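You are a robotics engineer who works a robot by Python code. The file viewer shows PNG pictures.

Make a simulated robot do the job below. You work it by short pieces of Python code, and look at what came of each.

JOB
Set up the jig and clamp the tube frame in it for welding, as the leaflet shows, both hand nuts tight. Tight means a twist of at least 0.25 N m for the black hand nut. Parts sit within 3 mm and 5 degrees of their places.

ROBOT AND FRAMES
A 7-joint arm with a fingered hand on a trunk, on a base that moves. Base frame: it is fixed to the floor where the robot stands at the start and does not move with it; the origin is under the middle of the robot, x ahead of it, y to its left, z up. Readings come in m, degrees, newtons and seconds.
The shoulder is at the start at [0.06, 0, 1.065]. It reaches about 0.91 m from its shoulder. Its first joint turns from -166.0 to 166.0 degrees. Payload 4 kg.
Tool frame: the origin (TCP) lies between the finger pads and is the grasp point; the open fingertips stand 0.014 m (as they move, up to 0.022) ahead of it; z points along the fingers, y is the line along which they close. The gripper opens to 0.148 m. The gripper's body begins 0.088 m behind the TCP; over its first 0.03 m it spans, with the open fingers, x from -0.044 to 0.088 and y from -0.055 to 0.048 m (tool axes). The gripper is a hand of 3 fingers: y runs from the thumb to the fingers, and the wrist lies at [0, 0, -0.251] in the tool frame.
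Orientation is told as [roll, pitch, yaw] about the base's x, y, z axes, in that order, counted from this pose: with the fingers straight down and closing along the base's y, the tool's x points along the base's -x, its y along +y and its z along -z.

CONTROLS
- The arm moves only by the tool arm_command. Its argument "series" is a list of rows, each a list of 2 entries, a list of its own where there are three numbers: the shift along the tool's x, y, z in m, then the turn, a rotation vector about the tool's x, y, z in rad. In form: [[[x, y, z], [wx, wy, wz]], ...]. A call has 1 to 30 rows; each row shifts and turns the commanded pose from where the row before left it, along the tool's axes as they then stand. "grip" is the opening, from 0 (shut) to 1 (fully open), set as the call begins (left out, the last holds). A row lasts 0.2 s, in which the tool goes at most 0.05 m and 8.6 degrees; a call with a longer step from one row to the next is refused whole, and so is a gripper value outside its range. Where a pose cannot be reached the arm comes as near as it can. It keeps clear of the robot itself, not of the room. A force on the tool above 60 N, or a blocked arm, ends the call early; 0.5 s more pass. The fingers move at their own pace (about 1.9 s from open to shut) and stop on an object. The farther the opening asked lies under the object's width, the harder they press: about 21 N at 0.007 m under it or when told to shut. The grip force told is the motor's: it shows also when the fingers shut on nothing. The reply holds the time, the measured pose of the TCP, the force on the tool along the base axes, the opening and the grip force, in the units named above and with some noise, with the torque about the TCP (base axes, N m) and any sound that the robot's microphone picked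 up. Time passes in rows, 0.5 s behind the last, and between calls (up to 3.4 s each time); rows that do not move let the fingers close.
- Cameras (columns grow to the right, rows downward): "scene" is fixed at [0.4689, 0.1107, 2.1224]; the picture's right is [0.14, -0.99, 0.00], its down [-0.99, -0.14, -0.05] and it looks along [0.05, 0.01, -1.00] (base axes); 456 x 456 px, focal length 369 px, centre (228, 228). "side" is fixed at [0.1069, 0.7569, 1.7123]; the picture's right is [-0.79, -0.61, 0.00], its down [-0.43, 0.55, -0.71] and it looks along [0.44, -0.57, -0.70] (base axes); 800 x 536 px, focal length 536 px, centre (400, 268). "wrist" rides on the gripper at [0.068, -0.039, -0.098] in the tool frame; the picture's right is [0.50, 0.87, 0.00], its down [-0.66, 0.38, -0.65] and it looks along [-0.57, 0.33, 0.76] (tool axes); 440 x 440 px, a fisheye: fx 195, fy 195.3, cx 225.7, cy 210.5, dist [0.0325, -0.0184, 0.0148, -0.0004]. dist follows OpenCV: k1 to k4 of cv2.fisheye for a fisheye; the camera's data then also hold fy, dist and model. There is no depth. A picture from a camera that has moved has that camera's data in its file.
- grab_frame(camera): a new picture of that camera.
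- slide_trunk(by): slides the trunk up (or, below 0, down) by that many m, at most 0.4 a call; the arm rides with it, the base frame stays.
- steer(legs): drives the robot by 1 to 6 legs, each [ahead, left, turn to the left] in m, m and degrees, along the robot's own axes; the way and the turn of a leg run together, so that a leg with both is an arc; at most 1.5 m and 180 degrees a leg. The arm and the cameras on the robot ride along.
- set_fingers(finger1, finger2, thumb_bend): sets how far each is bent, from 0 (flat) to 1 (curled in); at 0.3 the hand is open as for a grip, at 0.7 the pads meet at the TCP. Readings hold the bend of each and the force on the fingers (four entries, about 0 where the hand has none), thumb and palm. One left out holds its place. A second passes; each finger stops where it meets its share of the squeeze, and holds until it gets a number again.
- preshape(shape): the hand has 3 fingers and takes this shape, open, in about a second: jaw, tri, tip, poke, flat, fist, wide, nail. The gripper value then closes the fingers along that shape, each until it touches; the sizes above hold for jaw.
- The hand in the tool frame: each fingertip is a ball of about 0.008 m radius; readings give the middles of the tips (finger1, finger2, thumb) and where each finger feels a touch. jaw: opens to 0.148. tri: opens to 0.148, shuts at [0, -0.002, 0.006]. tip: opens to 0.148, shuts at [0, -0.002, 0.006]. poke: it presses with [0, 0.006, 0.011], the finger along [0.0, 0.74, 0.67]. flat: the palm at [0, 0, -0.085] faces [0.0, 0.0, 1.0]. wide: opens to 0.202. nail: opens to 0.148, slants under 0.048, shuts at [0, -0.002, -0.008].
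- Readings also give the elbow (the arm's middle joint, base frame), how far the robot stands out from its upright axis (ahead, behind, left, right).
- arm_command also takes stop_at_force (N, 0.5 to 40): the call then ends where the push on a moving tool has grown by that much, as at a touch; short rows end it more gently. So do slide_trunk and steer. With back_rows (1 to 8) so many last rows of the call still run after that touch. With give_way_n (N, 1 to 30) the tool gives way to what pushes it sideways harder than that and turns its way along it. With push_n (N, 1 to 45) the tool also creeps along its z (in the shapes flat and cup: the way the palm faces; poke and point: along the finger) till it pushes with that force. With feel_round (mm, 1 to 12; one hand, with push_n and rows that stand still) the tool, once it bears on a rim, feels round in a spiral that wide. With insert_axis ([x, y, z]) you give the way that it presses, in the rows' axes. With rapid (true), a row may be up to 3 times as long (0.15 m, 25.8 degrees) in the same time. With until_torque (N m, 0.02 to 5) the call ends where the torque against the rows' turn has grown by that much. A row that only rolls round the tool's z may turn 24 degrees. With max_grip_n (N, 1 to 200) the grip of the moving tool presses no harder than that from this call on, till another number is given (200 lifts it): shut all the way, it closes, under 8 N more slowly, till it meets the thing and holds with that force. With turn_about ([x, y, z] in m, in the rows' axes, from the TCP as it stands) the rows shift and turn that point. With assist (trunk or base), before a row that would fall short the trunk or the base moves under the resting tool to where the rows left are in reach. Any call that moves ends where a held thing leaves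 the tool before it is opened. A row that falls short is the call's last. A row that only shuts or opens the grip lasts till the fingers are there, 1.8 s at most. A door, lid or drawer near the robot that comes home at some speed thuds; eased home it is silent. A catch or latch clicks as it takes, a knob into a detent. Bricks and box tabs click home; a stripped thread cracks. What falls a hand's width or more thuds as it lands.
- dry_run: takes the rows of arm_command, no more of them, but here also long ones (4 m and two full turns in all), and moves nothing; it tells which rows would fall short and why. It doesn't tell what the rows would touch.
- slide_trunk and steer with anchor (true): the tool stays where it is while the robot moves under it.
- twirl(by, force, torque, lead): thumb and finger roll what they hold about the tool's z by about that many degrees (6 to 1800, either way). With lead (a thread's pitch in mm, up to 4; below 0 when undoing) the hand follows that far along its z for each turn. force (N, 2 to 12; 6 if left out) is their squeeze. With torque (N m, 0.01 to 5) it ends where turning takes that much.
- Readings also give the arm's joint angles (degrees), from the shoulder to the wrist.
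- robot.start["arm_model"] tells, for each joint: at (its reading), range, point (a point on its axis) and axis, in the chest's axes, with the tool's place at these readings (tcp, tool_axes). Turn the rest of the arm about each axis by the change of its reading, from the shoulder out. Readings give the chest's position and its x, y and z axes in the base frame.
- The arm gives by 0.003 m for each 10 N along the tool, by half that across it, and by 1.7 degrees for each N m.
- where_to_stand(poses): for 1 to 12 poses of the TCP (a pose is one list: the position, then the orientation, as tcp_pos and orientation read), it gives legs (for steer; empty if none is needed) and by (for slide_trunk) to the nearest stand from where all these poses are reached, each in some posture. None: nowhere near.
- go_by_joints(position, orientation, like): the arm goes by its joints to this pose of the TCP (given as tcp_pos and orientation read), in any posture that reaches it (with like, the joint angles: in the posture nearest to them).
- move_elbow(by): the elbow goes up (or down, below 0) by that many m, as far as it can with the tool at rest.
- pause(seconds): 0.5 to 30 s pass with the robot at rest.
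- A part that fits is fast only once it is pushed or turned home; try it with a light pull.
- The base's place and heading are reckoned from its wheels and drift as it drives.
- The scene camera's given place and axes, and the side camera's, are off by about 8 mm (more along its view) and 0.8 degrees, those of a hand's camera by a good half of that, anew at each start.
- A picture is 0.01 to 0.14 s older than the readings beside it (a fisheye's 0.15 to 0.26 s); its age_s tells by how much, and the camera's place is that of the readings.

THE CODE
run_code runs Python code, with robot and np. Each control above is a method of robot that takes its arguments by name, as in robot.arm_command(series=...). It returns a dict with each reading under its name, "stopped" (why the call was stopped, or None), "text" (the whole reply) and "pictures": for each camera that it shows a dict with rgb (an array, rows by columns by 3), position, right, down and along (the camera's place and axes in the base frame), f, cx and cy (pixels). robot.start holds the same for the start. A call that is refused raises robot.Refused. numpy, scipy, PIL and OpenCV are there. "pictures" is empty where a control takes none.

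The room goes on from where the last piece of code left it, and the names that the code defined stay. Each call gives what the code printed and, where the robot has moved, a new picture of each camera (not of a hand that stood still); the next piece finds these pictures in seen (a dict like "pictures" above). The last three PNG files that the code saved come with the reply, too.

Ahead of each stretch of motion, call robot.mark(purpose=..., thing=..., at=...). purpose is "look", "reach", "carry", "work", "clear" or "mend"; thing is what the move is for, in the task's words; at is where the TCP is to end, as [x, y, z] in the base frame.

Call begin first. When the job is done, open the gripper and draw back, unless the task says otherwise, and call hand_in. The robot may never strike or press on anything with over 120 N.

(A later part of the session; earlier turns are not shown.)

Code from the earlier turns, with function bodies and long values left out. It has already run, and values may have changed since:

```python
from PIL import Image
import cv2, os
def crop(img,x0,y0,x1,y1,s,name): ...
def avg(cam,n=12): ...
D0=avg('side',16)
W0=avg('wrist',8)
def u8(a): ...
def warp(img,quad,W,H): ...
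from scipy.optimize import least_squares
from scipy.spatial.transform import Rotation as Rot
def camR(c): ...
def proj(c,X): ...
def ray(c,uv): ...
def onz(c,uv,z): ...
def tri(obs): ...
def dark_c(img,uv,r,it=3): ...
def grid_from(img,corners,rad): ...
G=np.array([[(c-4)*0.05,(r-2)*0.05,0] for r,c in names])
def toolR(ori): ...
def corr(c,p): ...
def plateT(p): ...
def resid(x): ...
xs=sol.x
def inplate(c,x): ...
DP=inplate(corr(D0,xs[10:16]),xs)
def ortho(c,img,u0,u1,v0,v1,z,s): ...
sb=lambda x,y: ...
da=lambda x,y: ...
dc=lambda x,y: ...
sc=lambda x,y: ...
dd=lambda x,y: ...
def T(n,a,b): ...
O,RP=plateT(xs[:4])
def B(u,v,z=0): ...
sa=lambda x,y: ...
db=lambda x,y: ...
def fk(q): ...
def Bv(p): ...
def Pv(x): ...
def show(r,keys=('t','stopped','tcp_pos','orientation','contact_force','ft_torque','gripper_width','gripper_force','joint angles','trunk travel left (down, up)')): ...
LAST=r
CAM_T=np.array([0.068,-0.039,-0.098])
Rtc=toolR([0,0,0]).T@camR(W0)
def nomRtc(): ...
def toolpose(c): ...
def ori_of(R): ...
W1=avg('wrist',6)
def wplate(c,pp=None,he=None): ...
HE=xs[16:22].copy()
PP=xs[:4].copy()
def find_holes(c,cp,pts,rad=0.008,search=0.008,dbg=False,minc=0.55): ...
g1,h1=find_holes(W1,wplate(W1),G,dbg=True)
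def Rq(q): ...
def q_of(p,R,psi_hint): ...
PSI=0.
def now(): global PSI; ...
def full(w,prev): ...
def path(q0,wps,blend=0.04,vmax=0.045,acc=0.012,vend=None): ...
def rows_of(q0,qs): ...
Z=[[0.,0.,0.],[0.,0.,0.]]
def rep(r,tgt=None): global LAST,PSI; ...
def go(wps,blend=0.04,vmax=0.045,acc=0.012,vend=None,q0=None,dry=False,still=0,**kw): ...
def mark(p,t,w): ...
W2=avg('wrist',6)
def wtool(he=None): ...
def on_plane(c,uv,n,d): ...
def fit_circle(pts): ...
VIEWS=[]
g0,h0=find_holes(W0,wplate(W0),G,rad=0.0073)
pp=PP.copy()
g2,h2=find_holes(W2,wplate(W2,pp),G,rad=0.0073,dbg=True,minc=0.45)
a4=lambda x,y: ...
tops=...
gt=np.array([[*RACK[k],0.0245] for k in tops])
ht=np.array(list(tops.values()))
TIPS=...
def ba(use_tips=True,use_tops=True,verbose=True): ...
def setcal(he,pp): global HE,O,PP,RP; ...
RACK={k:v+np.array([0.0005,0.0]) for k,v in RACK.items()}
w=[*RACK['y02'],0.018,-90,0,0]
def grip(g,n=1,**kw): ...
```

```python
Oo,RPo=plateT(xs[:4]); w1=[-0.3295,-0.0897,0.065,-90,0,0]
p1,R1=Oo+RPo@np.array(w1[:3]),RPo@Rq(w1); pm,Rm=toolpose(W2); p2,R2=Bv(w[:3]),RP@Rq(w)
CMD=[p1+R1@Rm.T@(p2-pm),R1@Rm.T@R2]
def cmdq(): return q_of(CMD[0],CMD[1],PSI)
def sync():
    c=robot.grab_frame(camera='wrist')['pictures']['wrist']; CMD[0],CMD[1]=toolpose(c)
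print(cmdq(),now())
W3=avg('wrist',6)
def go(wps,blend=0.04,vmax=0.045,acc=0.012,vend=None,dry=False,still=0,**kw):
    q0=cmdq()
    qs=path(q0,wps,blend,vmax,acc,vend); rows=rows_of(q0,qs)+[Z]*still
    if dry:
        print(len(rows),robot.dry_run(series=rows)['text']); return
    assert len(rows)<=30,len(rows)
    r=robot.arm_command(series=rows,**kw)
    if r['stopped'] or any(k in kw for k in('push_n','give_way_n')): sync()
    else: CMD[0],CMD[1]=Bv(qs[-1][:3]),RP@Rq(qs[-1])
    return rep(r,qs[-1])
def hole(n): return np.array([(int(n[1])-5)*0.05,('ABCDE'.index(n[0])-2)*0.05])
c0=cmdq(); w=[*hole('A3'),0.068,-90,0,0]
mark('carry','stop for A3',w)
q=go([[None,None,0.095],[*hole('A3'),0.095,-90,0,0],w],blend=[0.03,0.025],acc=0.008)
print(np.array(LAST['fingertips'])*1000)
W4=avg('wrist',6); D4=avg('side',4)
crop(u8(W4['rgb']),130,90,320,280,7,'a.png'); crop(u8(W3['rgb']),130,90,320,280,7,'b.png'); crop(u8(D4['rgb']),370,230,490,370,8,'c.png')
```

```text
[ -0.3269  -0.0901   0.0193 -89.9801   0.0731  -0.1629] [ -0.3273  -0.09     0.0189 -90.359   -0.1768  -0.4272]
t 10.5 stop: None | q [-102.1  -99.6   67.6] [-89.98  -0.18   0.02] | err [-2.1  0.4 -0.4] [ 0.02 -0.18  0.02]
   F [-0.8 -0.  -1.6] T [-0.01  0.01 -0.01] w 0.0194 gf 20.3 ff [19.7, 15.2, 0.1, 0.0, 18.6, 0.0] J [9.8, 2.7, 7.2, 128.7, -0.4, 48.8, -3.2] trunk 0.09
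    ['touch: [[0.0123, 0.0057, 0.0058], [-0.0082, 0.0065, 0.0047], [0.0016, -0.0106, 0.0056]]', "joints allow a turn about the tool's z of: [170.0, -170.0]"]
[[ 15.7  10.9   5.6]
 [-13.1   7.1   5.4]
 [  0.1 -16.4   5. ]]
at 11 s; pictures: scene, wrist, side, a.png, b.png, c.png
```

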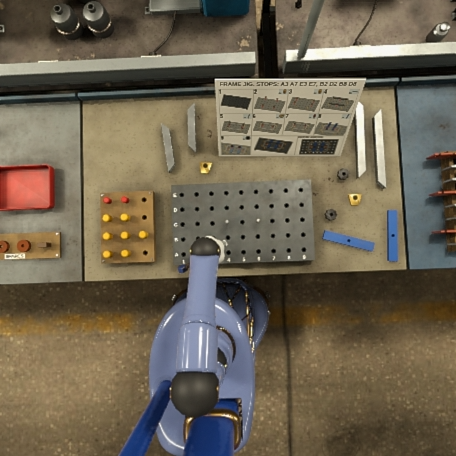

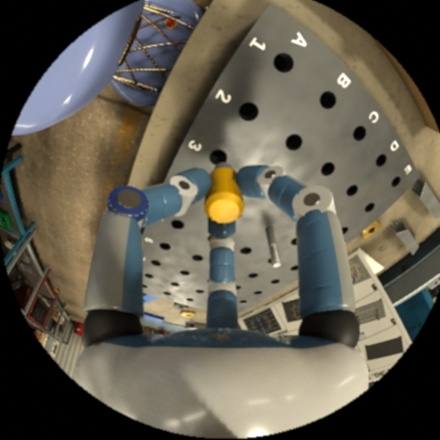

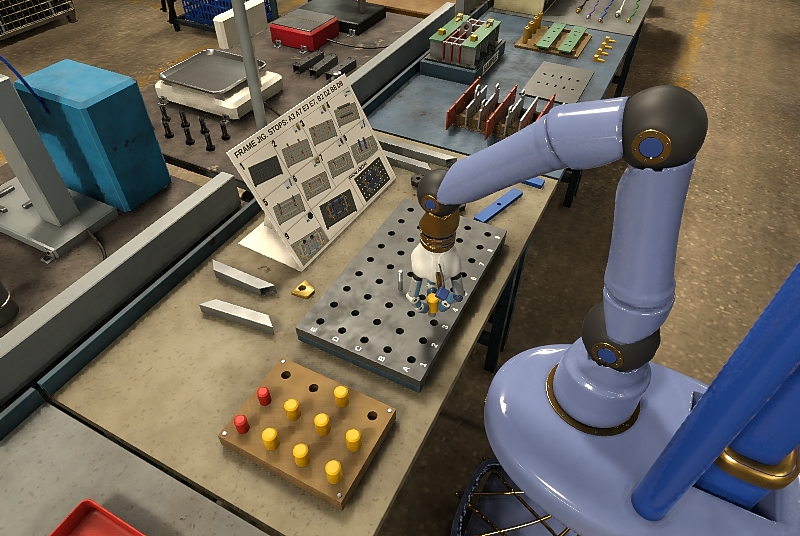

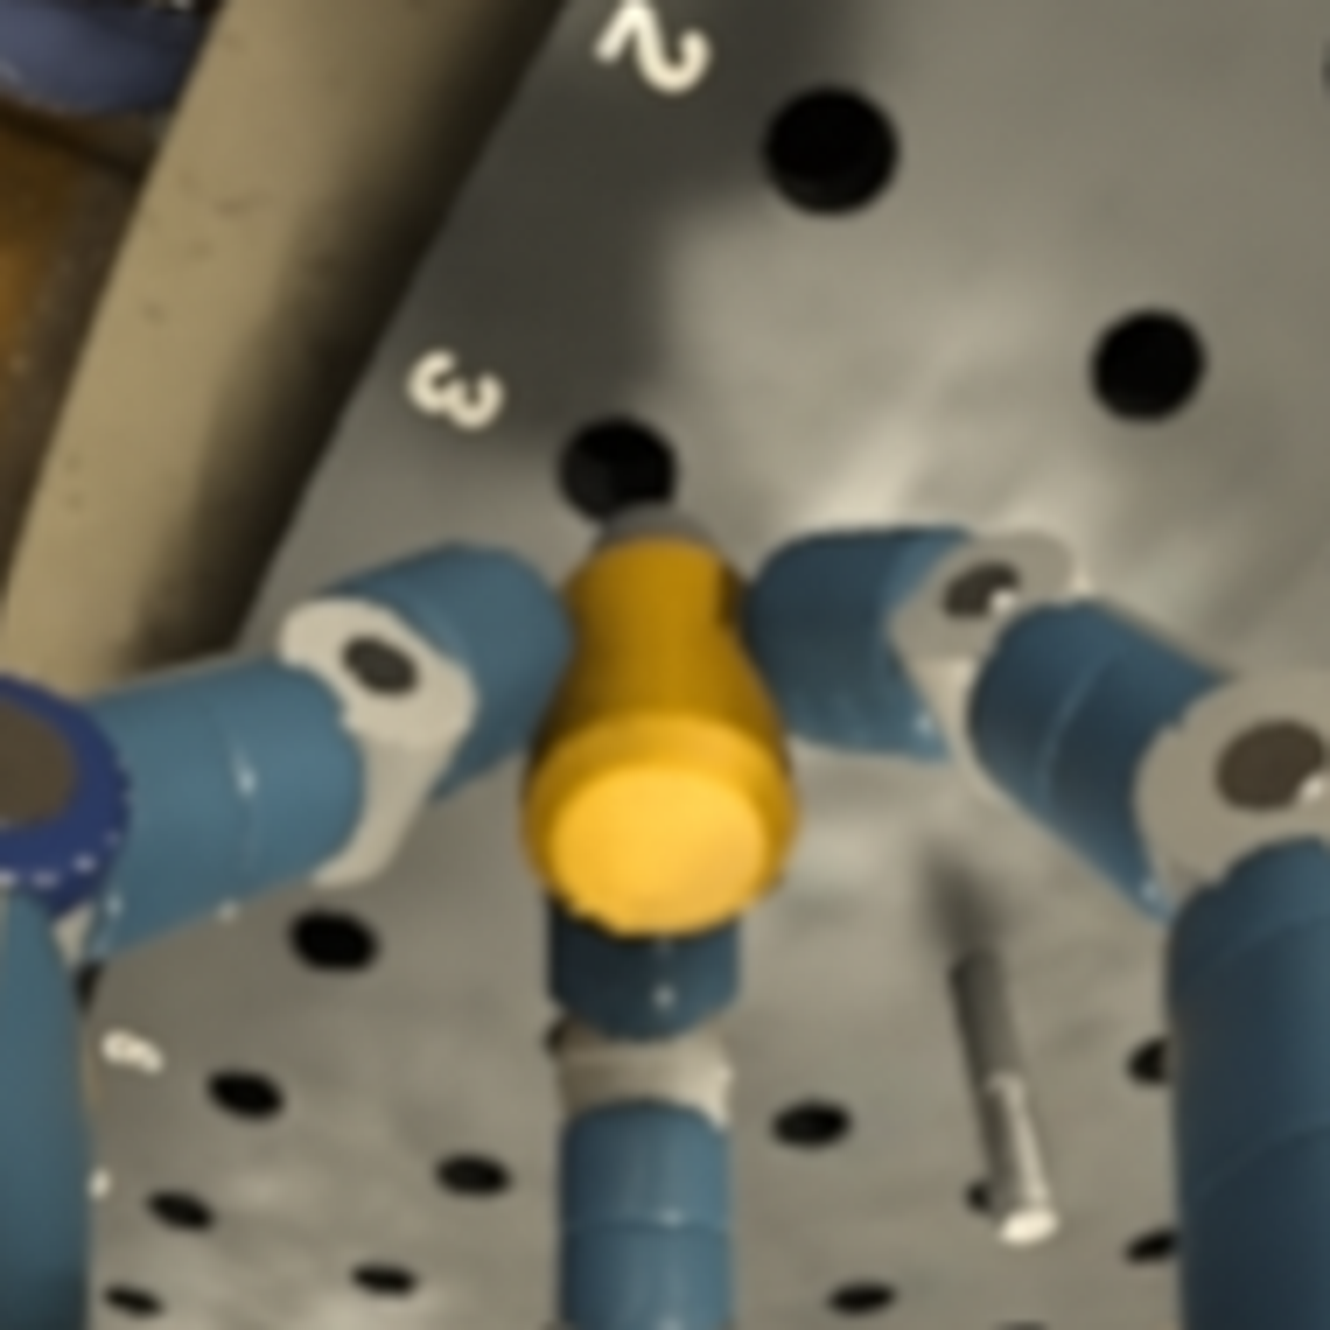

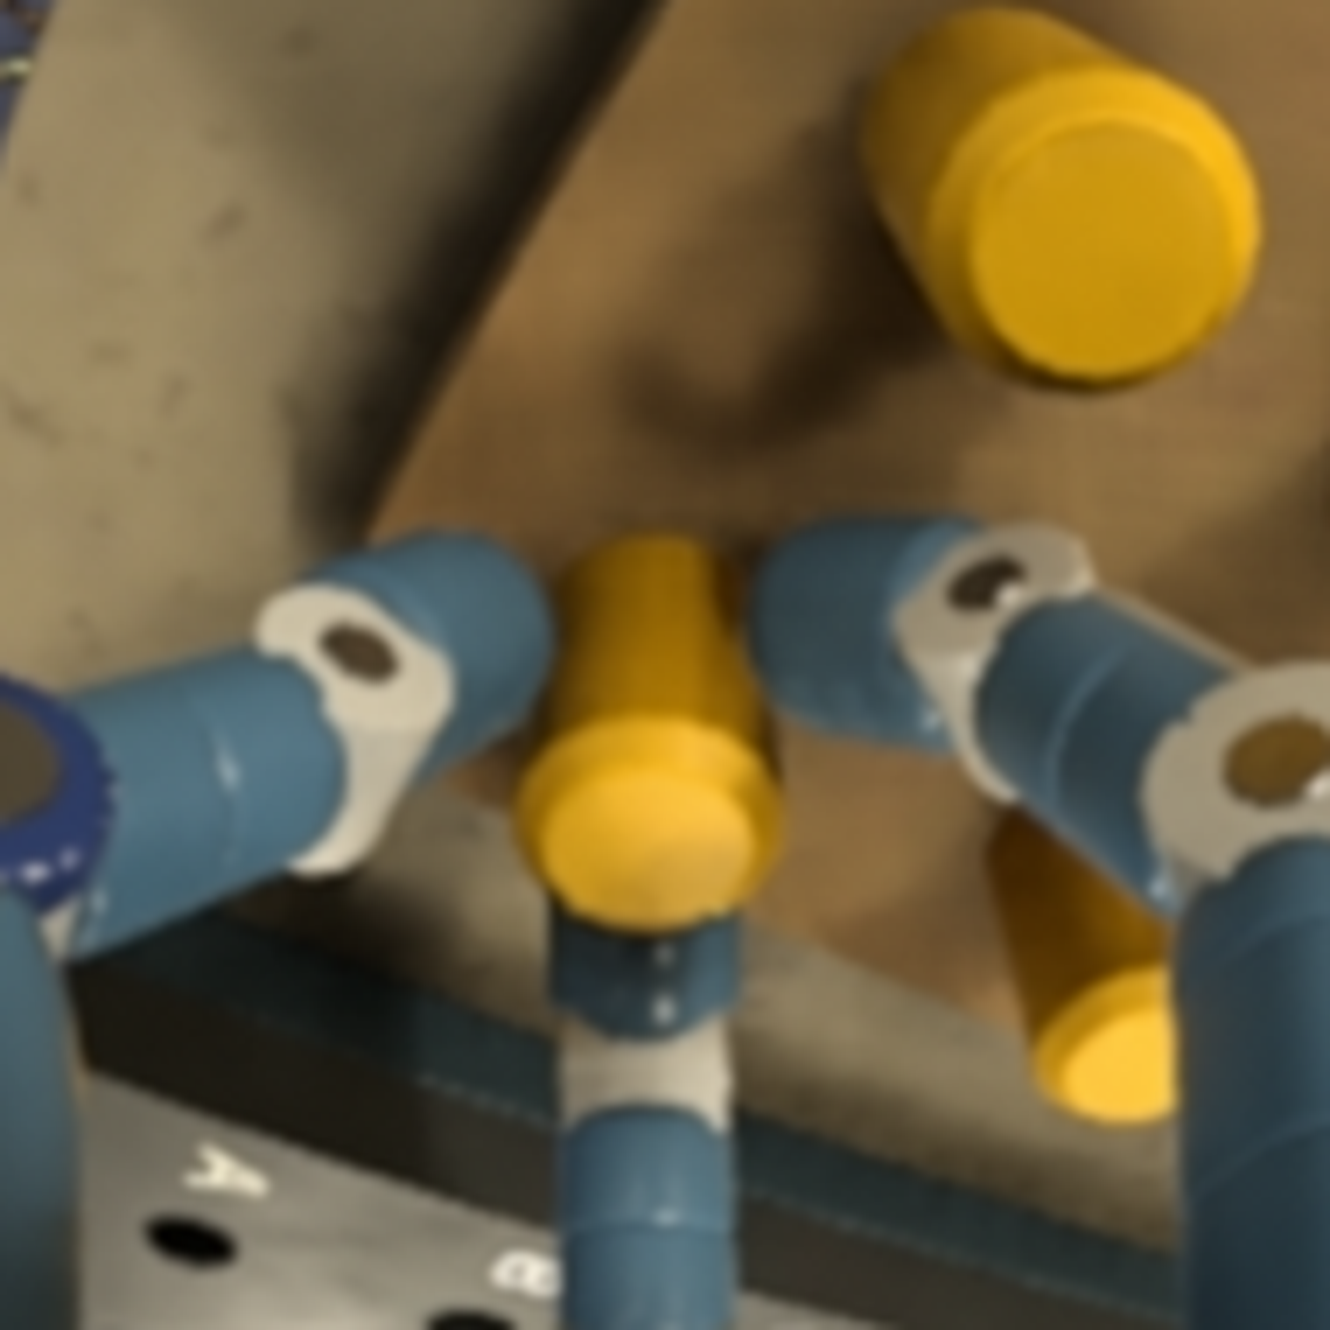

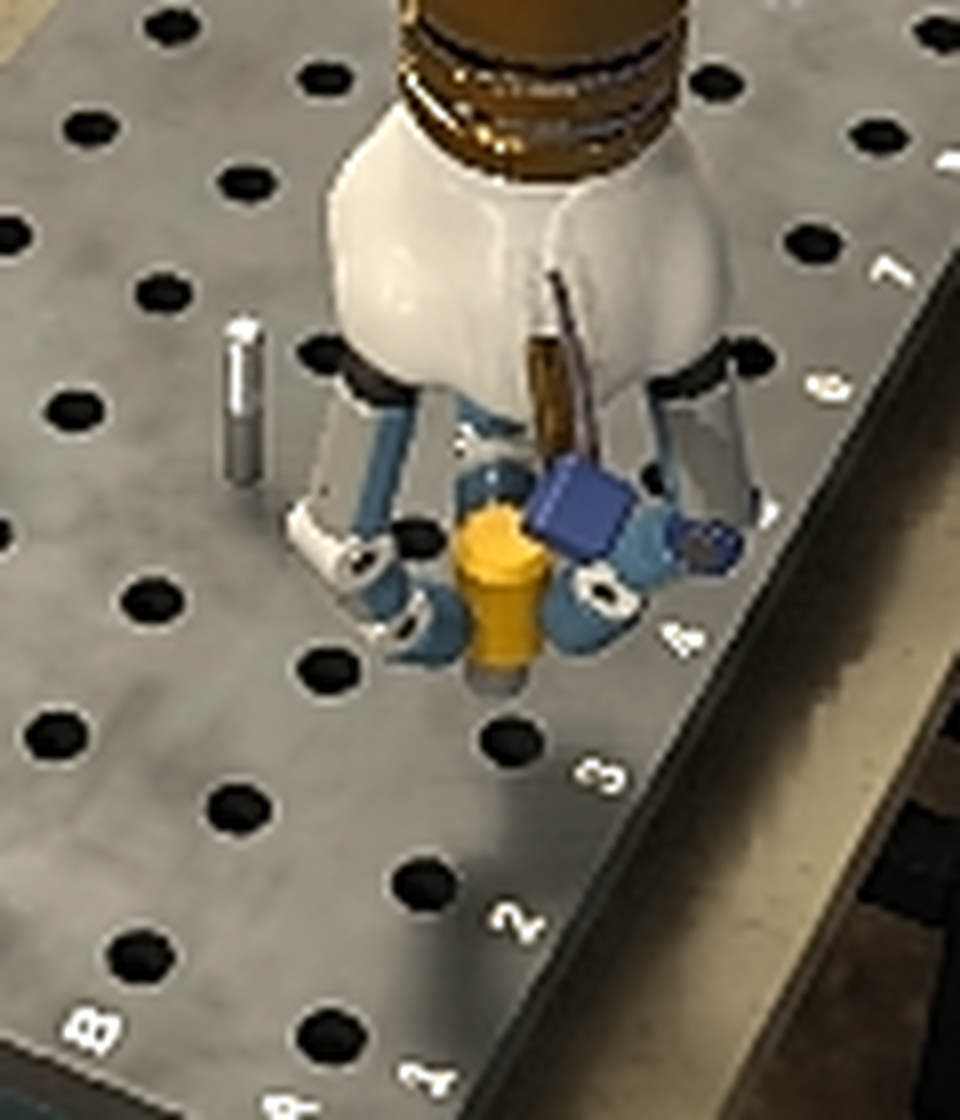

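```python
g4,h4=find_holes(W4,wplate(W4),G,rad=0.0075,dbg=True,minc=0.45); VIEWS.append((1,W4,g4,h4))
he,pps=ba(True,True); setcal(he,pps[1]); WT=wtool()
print(now(),cmdq())
c7=lambda x,y:(130+x/7,90+y/7)
ez=np.array([0,0,1.])
for nm,c,pts in [('held',W4,[(659,848),(549,845),(768,848),(659,765),(659,932)]),('rack',W3,[(648,848),(541,845),(755,848),(648,770),(648,927)])]:
    X_=np.array([on_plane(WT,c7(*p),ez,-0.0056) for p in pts]); print(nm,X_*1000,fit_circle(X_[1:,:2]*1000))
def draw_pin(c,top,axis,prof,x0,y0,x1,y1,s,name,cam=None):
    cam=WT if cam is None else cam
    im=cv2.resize(u8(c['rgb'])[y0:y1,x0:x1],None,fx=s,fy=s,interpolation=cv2.INTER_CUBIC)
    a=np.array(axis,float); a/=np.linalg.norm(a); e1=np.cross([0,1,0],a); e1/=np.linalg.norm(e1); e2=np.cross(a,e1); t=np.linspace(0,2*np.pi,48)
    for d,r_ in prof:
        p=(proj(cam,np.array(top)+a*d+r_*(np.outer(np.cos(t),e1)+np.outer(np.sin(t),e2)))-[x0,y0])*s
        for k in p: cv2.circle(im,(int(k[0]),int(k[1])),1,(255,0,0),-1)
    Image.fromarray(im).save(name)
top=on_plane(WT,c7(659,848),ez,-0.0056)
draw_pin(W4,top,[0,0,1],[(0,.009),(.003,.0115),(.032,.008),(.048,.008)],170,130,280,240,10,'a.png')
```

```text
0 3.6 -0.7 7.78
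4 3.1 -0.5 7.39
5 2.8 -0.3 7.17
6 2.7 -0.2 7.15
9 3.3 -0.7 7.72
10 3.3 -0.5 7.71
14 2.7 -0.4 7.3
15 2.5 -0.3 6.88
16 2.1 -0.8 7.0
17 2.7 0.1 7.34
18 3.1 -0.6 7.59
19 3.0 -0.6 7.52
21 3.0 -0.4 7.29
23 3.0 0.5 7.14
24 2.6 0.6 7.03
25 2.8 -0.3 7.5
26 2.8 -0.4 7.45
30 3.2 -0.0 7.17
34 2.4 -0.0 7.22
35 2.7 -0.1 7.28
39 2.8 0.1 7.29
40 3.1 0.2 7.3
41 2.6 -0.1 7.18
he [ 0.9473  1.7382  3.1972 -1.3221 13.7534 -2.2407] rest [-1.742  -0.4327 -0.6568]
[[0.5788 0.1057 0.8958 0.191 ]
 [0.581  0.1035 0.8958 0.1885]]
rms [0.43, 0.78, 3.05, 0.72, 0.49, 1.93, 0.86, 0.62, 2.11, 0.34]
sd [0.3668 0.5373 0.6233 0.8476 0.9993 0.8407 0.8015 0.2797 0.2956 1.4038 0.2194 0.1924 0.9023]
[ -0.1037  -0.0985   0.0667 -89.6825  -0.1848   0.0161] [ -0.1017  -0.0989   0.067  -89.7048   0.       0.    ]
held [[ -3.0546   3.8392  -5.6   ]
 [ -7.6438  -4.7653  -5.6   ]
 [  1.8049  12.2121  -5.6   ]
 [  4.9487  -0.8337  -5.6   ]
 [-12.0693   9.0998  -5.6   ]] (array([-3.5872,  4.0952]), np.float64(9.798847620668788))
rack [[ -3.544    2.9962  -5.6   ]
 [ -8.001   -5.3806  -5.6   ]
 [  1.2234  11.2099  -5.6   ]
 [  4.0217  -1.3686  -5.6   ]
 [-12.0186   7.8806  -5.6   ]] (array([-3.9908,  3.2495]), np.float64(9.387952181232137))
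at 11 s; pictures: a.png
```

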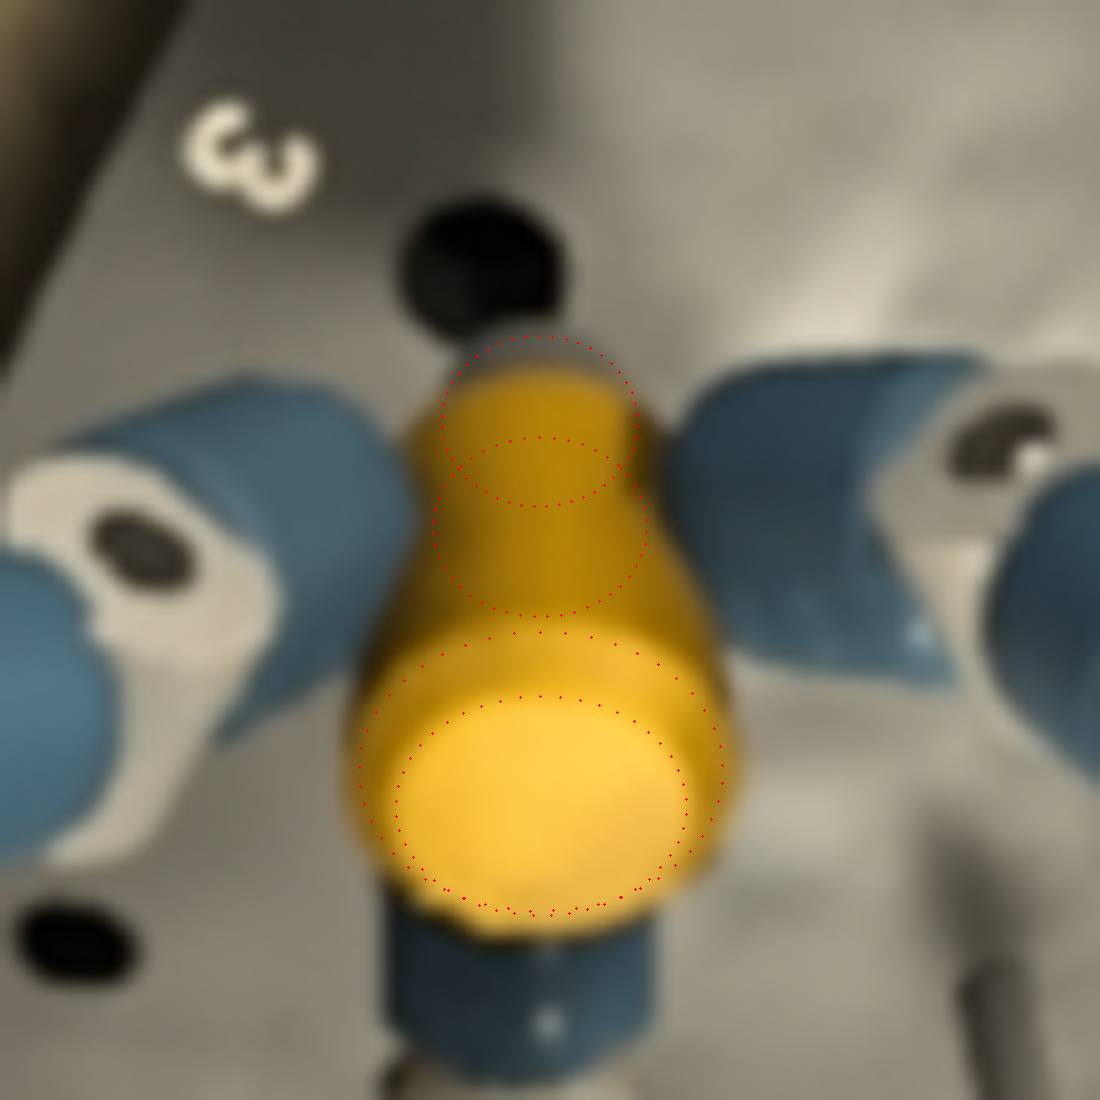

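```python
def pnp(c,g,h,wts=None):
    cp=wplate(c); wts=np.ones(len(g)) if wts is None else np.array(wts)
    s=least_squares(lambda x:((proj(corr(cp,x),g)-(h+.5))*wts[:,None]).ravel(),np.zeros(6),loss='soft_l1',f_scale=0.3,x_scale=0.001)
    c2=corr(cp,s.x); R=camR(cp)
    print('  dpos',np.round((c2['position']-cp['position'])*1000,1),'drot',np.round(np.degrees(R@s.x[3:]),2),'rms',round(float(np.sqrt(np.mean(s.fun**2))),2),'n',len(g),'pos',np.round(c2['position']*1000,1))
    return c2
for s_,c,g,h in VIEWS[1:]: pnp(c,g,h)
pnp(W2,np.r_[g2,gt],np.r_[h2,ht]); pnp(W2,gt,ht)
crop(u8(W3['rgb']),120,0,440,340,4,'a.png')
im=ortho(wplate(W3),W3['rgb'],-0.5,-0.28,-0.14,0.14,0.0245,4000)
for k,v in RACK.items(): cv2.circle(im,(int((v[0]+.5)*4000),int((0.14-v[1])*4000)),36,(255,0,0),1)
Image.fromarray(im).save('b.png')
im=ortho(wplate(W2),W2['rgb'],-0.5,-0.28,-0.14,0.14,0.0245,4000)
for k,v in RACK.items(): cv2.circle(im,(int((v[0]+.5)*4000),int((0.14-v[1])*4000)),36,(255,0,0),1)
Image.fromarray(im).save('c.png')
```

```text
dpos [-0.8  2.6 -0.6] drot [-0.28 -0.11 -0.02] rms 0.07 n 36 pos [ -43.2 -218.2  397.1]
  dpos [1.3 0.4 0.5] drot [-0.15 -0.18  0.13] rms 0.1 n 17 pos [-392.6 -126.6  164.2]
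  dpos [-0.6  0.5 -0.2] drot [-0.07 -0.07 -0.08] rms 0.11 n 23 pos [-169.7 -134.5  163.3]
  dpos [1.7 0.8 0.9] drot [-0.14 -0.07  0.05] rms 0.22 n 24 pos [-392.1 -126.1  164.6]
  dpos [ 1.1 -0.1  0.4] drot [ 0.23 -0.24 -0.12] rms 0.31 n 7 pos [-392.8 -127.   164.1]
at 11 s; pictures: a.png, b.png, c.png
```

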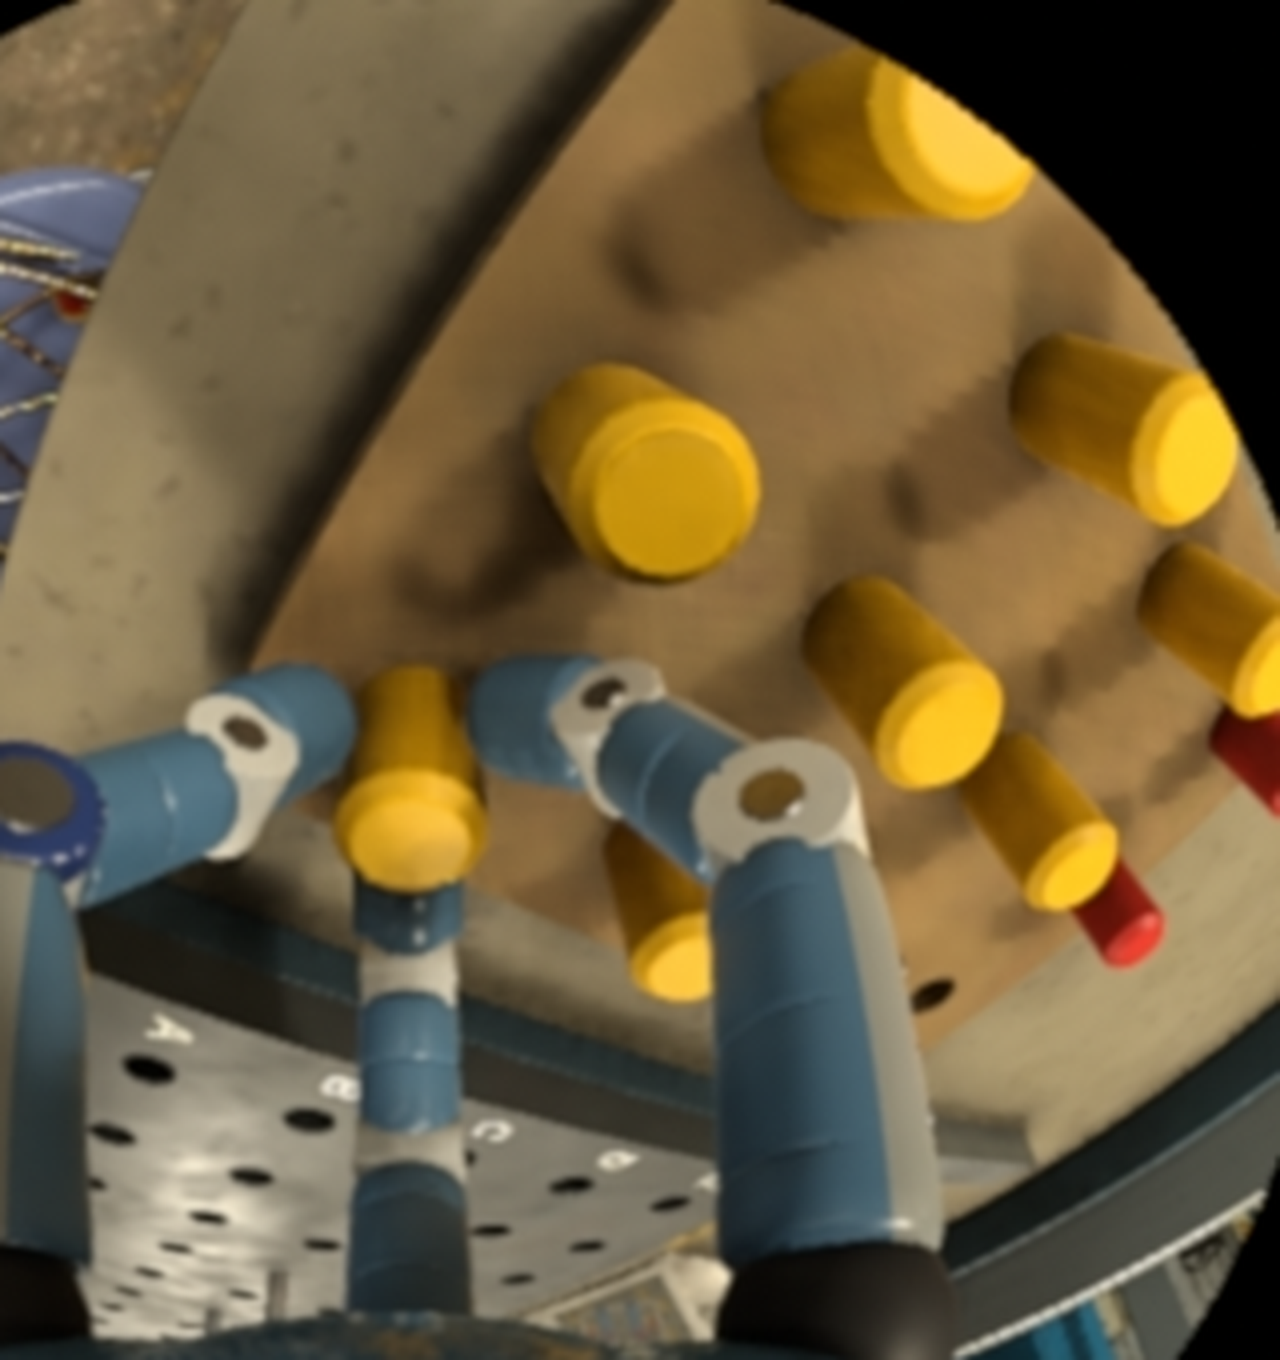

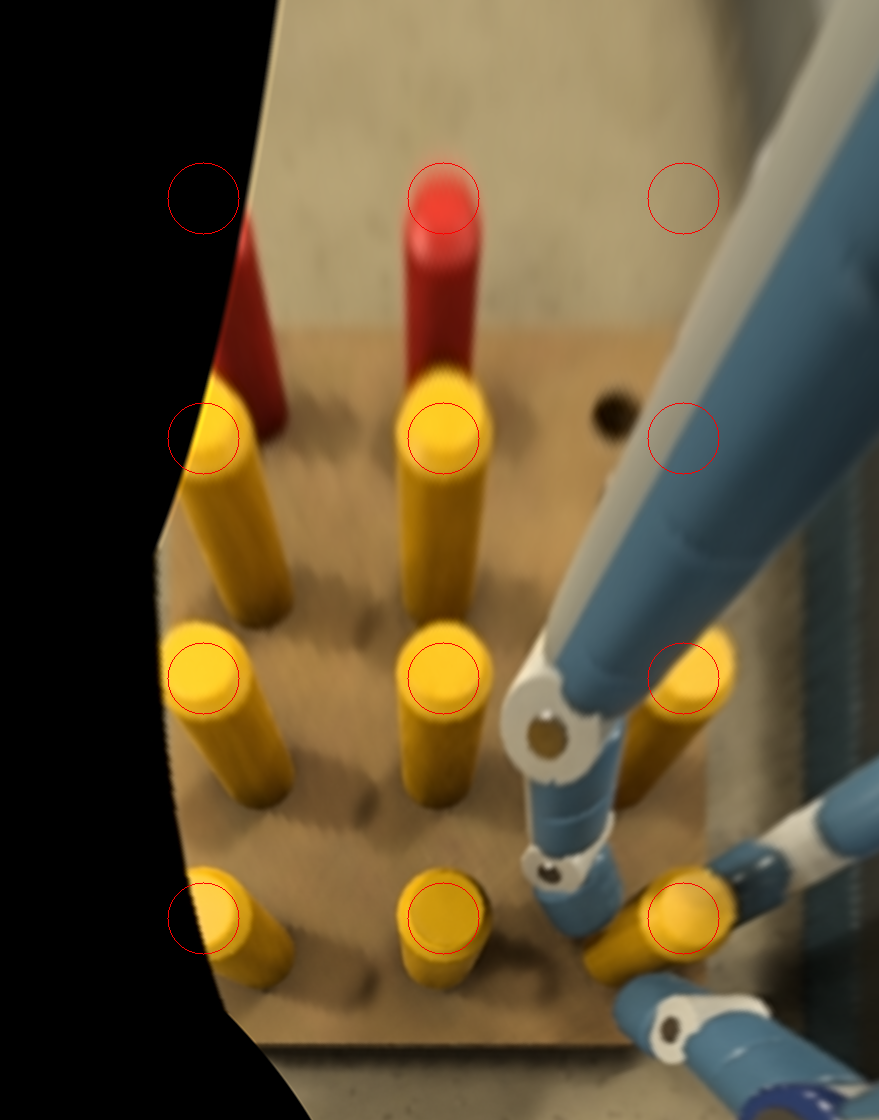

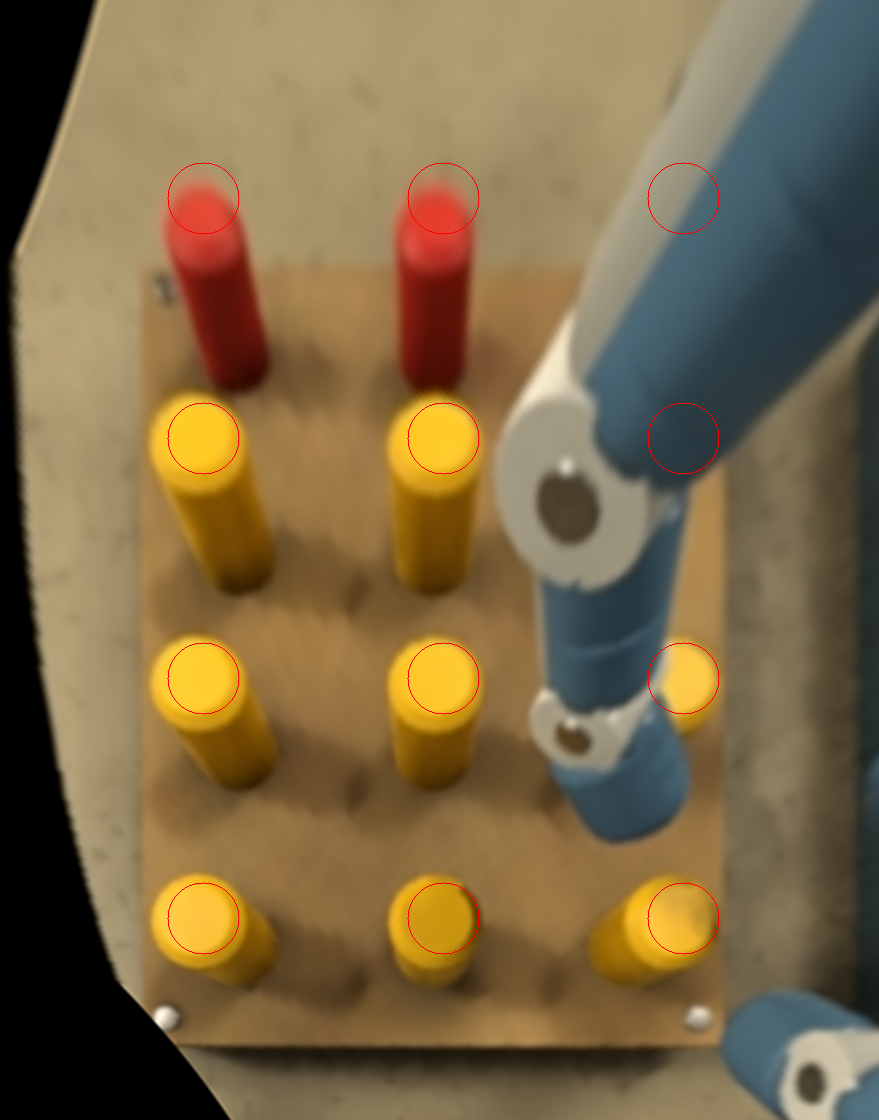

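```python
b4=lambda x,y:np.array([120+x/4-.5,y/4-.5])
tops3={'y01':b4(671,502),'y02':np.array(c7(648,848))-.5,'y10':b4(1193,455),'y11':b4(944,734),'y21':b4(1074,871)}
gt3=np.array([[*RACK[k],0.0245] for k in tops3]); ht3=np.array(list(tops3.values()))
gt2=np.array([[*RACK[k],0.0245] for k in tops])
gh3=np.array([[*hole(n),0] for n in ('A1','A2','B1','B2','B3','D1','D2','E1')]); hh3=np.array([dark_c(W3['rgb'],b4(*p),r_) for p,r_ in [((149,1069),8),((113,1134),7),((310,1119),8),((251,1176),7),((209,1217),6),((571,1185),7),((491,1230),6),((670,1203),6)]])
c3=pnp(W3,np.r_[gt3,gh3],np.r_[ht3,hh3]); print(np.round(proj(c3,np.r_[gt3,gh3])-np.r_[ht3,hh3]-.5,2).T)
c2=pnp(W2,np.r_[g2,gt2],np.r_[h2,ht]); c4=pnp(W4,g4,h4); c1=pnp(W1,g1,h1)
# camera poses in the plate frame, each with the reading and the command
def cmdcam(p,R):
    c=dict(W0); c['position']=p+R@CAM_T; M=R@Rtc; c['right'],c['down'],c['along']=M[:,0],M[:,1],M[:,2]; return c
OBS=[dict(c=W1,pn=c1,far=1,cmd=W1),dict(c=W2,pn=c2,far=0,cmd=cmdcam(p1,R1)),dict(c=W3,pn=c3,far=0,cmd=cmdcam(p1+R1@Rm.T@(p2-pm),R1@Rm.T@R2)),dict(c=W4,pn=c4,far=0,cmd=cmdcam(*CMD))]
def tool_from_cam(cp,he=None):
    wt=wtool(he); R=camR(cp)@camR(wt).T; return cp['position']-R@wt['position'],R
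def fit_he(key,tipw=1.0):
    def f(x,parts=False):
        he,pp=x[:6],x[6:10]; r=[]
        for o in OBS:
            a=wplate(o[key],pp,he); b=o['pn']
            r.append(np.r_[(a['position']-b['position'])/(0.002 if o['far'] else 0.001),Rot.from_matrix(camR(a)@camR(b).T).as_rotvec()/0.003])
        pt,Rt=tool_from_cam(c3,he); pin=Rt.T@(np.array([*RACK['y02'],0.012])-pt); r.append((pin[:2]-[0.0018,0.0005])/0.0005)
        for g,h in TIPS: r.append((proj(wtool(he),g)-(h+.5)).ravel()/2.0*tipw)
        r.append(he/np.array([.004,.004,.006,.008,.008,.008]))
        return r if parts else np.concatenate(r)
    s=least_squares(f,np.r_[HE,PP],x_scale=0.001); print(key,s.x[:6]*1000,s.x[6:],s.cost)
    for p in f(s.x,True): print('   ',np.round(p,1))
    return s.x
xa=fit_he('c'); xb=fit_he('cmd')
```

```text
dpos [ 0.  -1.2 -2.6] drot [0.3  0.11 0.05] rms 0.37 n 13 pos [-395.2 -127.4  111.7]
[[-0.07 -0.1  -0.29  0.28  0.2  -0.06  0.99 -0.03 -0.49 -0.23  0.08  0.63 -0.05]
 [-0.09 -0.99  0.23  0.06  0.34  0.27  0.49  0.1  -0.11 -0.06 -0.18 -0.08 -0.24]]
  dpos [2.3 0.9 0.7] drot [-0.12 -0.04  0.07] rms 0.24 n 24 pos [-391.6 -126.1  164.5]
  dpos [-0.6  0.5 -0.2] drot [-0.07 -0.07 -0.08] rms 0.11 n 23 pos [-169.7 -134.5  163.3]
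  dpos [-0.8  2.6 -0.6] drot [-0.28 -0.11 -0.02] rms 0.07 n 36 pos [ -43.2 -218.2  397.1]
c [1.4801 1.5547 1.8352 0.0043 9.8633 2.7924] [0.5787 0.1037 0.8974 0.1822] 18.981761503784952
    [ 1.4 -0.9 -0.   1.2  0.5  0.1]
    [-2.  -1.1 -1.4  0.6  0.7 -0.4]
    [ 0.3  0.9  1.9 -1.9 -0.2 -0.3]
    [ 1.   0.6 -0.5  0.3  0.9  0.5]
    [-1.8 -0. ]
    [-1.5  1.3 -0.5 -1.3  0.6  1.4]
    [-0.6  0.6 -0.2 -0.4  0.1  0.3]
    [0.4 0.4 0.3 0.  1.2 0.3]
cmd [1.7444 1.6136 1.7112 0.6337 7.7933 2.1132] [0.5786 0.1025 0.8981 0.1829] 17.716683343514834
    [ 0.7 -0.8 -0.3  1.3 -0.2 -0.4]
    [-1.7 -0.9 -0.9  0.3 -0.4 -0.8]
    [-0.1  0.7  1.9 -1.1  1.2  1.4]
    [ 1.5  0.6 -0.8  0.6  0.6 -0.2]
    [-1.6 -0.1]
    [-1.5  1.3 -0.5 -1.3  0.7  1.4]
    [-0.6  0.6 -0.1 -0.4  0.2  0.4]
    [0.4 0.4 0.3 0.1 1.  0.3]
at 11 s; pictures: none, as the robot has not moved
```

```python
r=robot.pause(seconds=0.5); q=rep(r,cmdq())
W5=avg('wrist',6); print(W5['age_s'],W4['age_s'],W2['age_s'],W3['age_s'])
g5,h5=find_holes(W5,wplate(W5),G,rad=0.0075,minc=0.45); c5=pnp(W5,g5,h5); c4=pnp(W4,g4,h4)
print(np.array(r['fingertips'])*1000)
```

```text
t 11.0 stop: None | q [-103.8  -98.7   67. ] [-89.68  -0.12  -0.03] | err [-2.1  0.2 -0.1] [ 0.02 -0.12 -0.03]
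   F [-0.5 -0.6 -0.9] T [ 0.01 -0.01  0.01] w 0.0194 gf 20.3 ff [20.1, 15.3, 0.0, 0.0, 18.3, 0.0] J [9.7, 2.7, 7.2, 128.7, -0.5, 48.8, -3.1] trunk 0.09
    ['mean force: [0.09, 0.38, -1.53]', 'touch: [[0.012, 0.0061, 0.0053], [-0.0072, 0.0053, 0.0047], [0.0001, -0.0109, 0.0054]]']
0.165 0.155 0.185 0.154
  dpos [ 0.3  1.3 -1.9] drot [-0.04 -0.07 -0.08] rms 0.11 n 23 pos [-168.9 -133.9  161.8]
  dpos [-0.6  0.5 -0.2] drot [-0.07 -0.07 -0.08] rms 0.11 n 23 pos [-169.7 -134.5  163.3]
[[ 15.7  10.9   5.6]
 [-13.1   7.9   4.6]
 [  0.1 -16.4   5. ]]
at 11 s; pictures: scene, wrist, side
```

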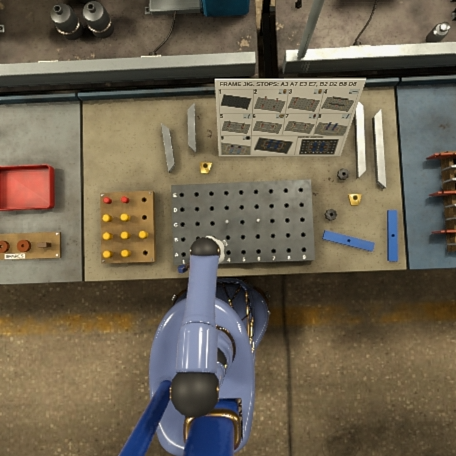

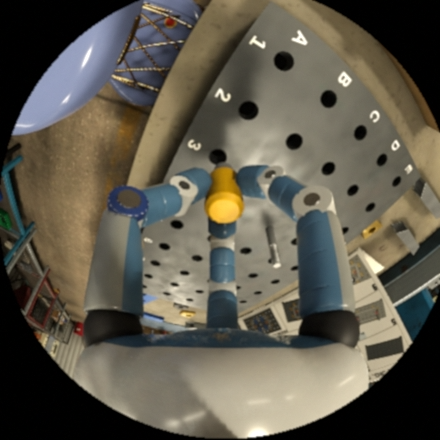

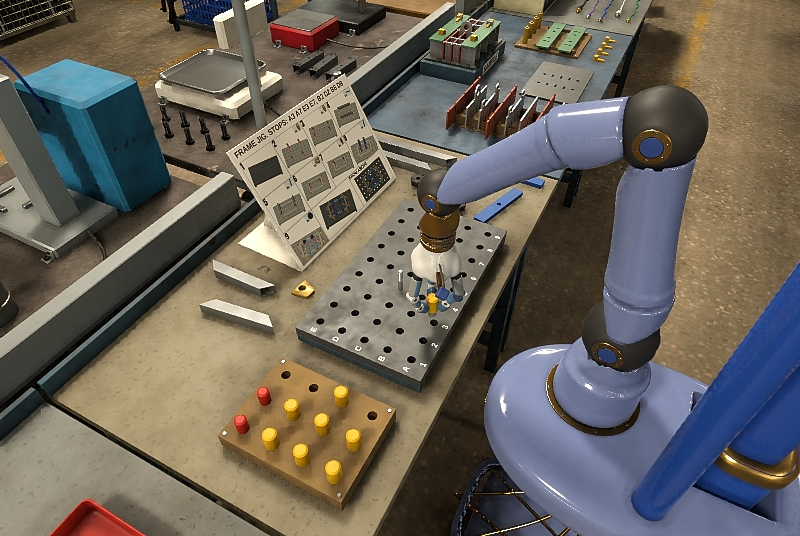

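```python
OBS=[dict(c=W1,pn=c1,far=1,cmd=W1),dict(c=W3,pn=c3,far=0,cmd=cmdcam(p1+R1@Rm.T@(p2-pm),R1@Rm.T@R2)),dict(c=W5,pn=c5,far=0,cmd=cmdcam(*CMD))]
xa=fit_he('c'); xb=fit_he('cmd')
setcal(xa[:6],xa[6:]); WT=wtool()
def vis(cp):
    p,R=tool_from_cam(cp); return q_of(O+RP@p,RP@R,PSI)
p3,R3=tool_from_cam(c3); pin3=R3.T@(np.array([*RACK['y02'],0.0245])-p3); print('pin top in tool',pin3*1000,'axis',R3.T@[0,0,-1])
print(vis(c3),vis(c5),now(),cmdq())
top=on_plane(WT,c7(659,848),ez,pin3[2]); print(top*1000,on_plane(WT,c7(648,848),ez,pin3[2])*1000)
draw_pin(W5,top,[0,0,1],[(0,.009),(.003,.012),(.032,.012),(.050,.008)],170,130,280,240,10,'a.png')
draw_pin(W3,on_plane(WT,c7(648,848),ez,pin3[2]),[0,0,1],[(0,.009),(.003,.012),(.032,.012)],170,130,280,240,10,'b.png')
draw_pin(W3,[*RACK['y11'],0.0245],[0,0,-1],[(0,.009),(.003,.012),(.032,.012)],300,120,410,230,10,'c.png',cam=c3)
```

```text
c [1.7108 1.5758 1.8148 0.1702 7.7778 6.5216] [0.5781 0.1027 0.8988 0.1781] 11.78683335619719
    [ 1.3 -0.7 -0.7  1.   0.7  0.1]
    [-0.2  0.3  0.5 -1.6 -0.  -0.4]
    [-0.4  0.1 -0.2  0.3  1.1  0.4]
    [-1.8 -0. ]
    [-1.5  1.2 -0.5 -1.3  0.6  1.5]
    [-0.7  0.4  0.  -0.4  0.   0.6]
    [0.4 0.4 0.3 0.  1.  0.8]
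cmd [ 1.9784  1.4941  1.6853 -0.3691  5.6784  5.0609] [0.5782 0.1018 0.8991 0.1799] 11.607050076169498
    [ 0.6 -0.7 -0.8  1.5  0.1 -0.6]
    [-0.6  0.2  0.8 -0.9  0.9  1.2]
    [ 0.3  0.2 -0.4  0.4  0.7 -0.4]
    [-1.6 -0.1]
    [-1.5  1.2 -0.4 -1.3  0.6  1.5]
    [-0.7  0.4  0.  -0.5  0.1  0.6]
    [ 0.5  0.4  0.3 -0.   0.7  0.6]
pin top in tool [ 0.8139  0.5109 -9.9393] axis [ 0.0074 -0.0019  1.    ]
[ -0.3281  -0.0902   0.0146 -89.4087   0.1115  -0.4247] [ -0.1023  -0.0969   0.0643 -89.1639  -0.1758  -0.2168] [ -0.1031  -0.0967   0.064  -89.0898  -0.1233  -0.0338] [ -0.1009  -0.0969   0.064  -89.1114   0.       0.    ]
[ 0.6297  1.7604 -9.9393] [ 0.1686  0.9446 -9.9393]
at 11 s; pictures: a.png, b.png, c.png
```

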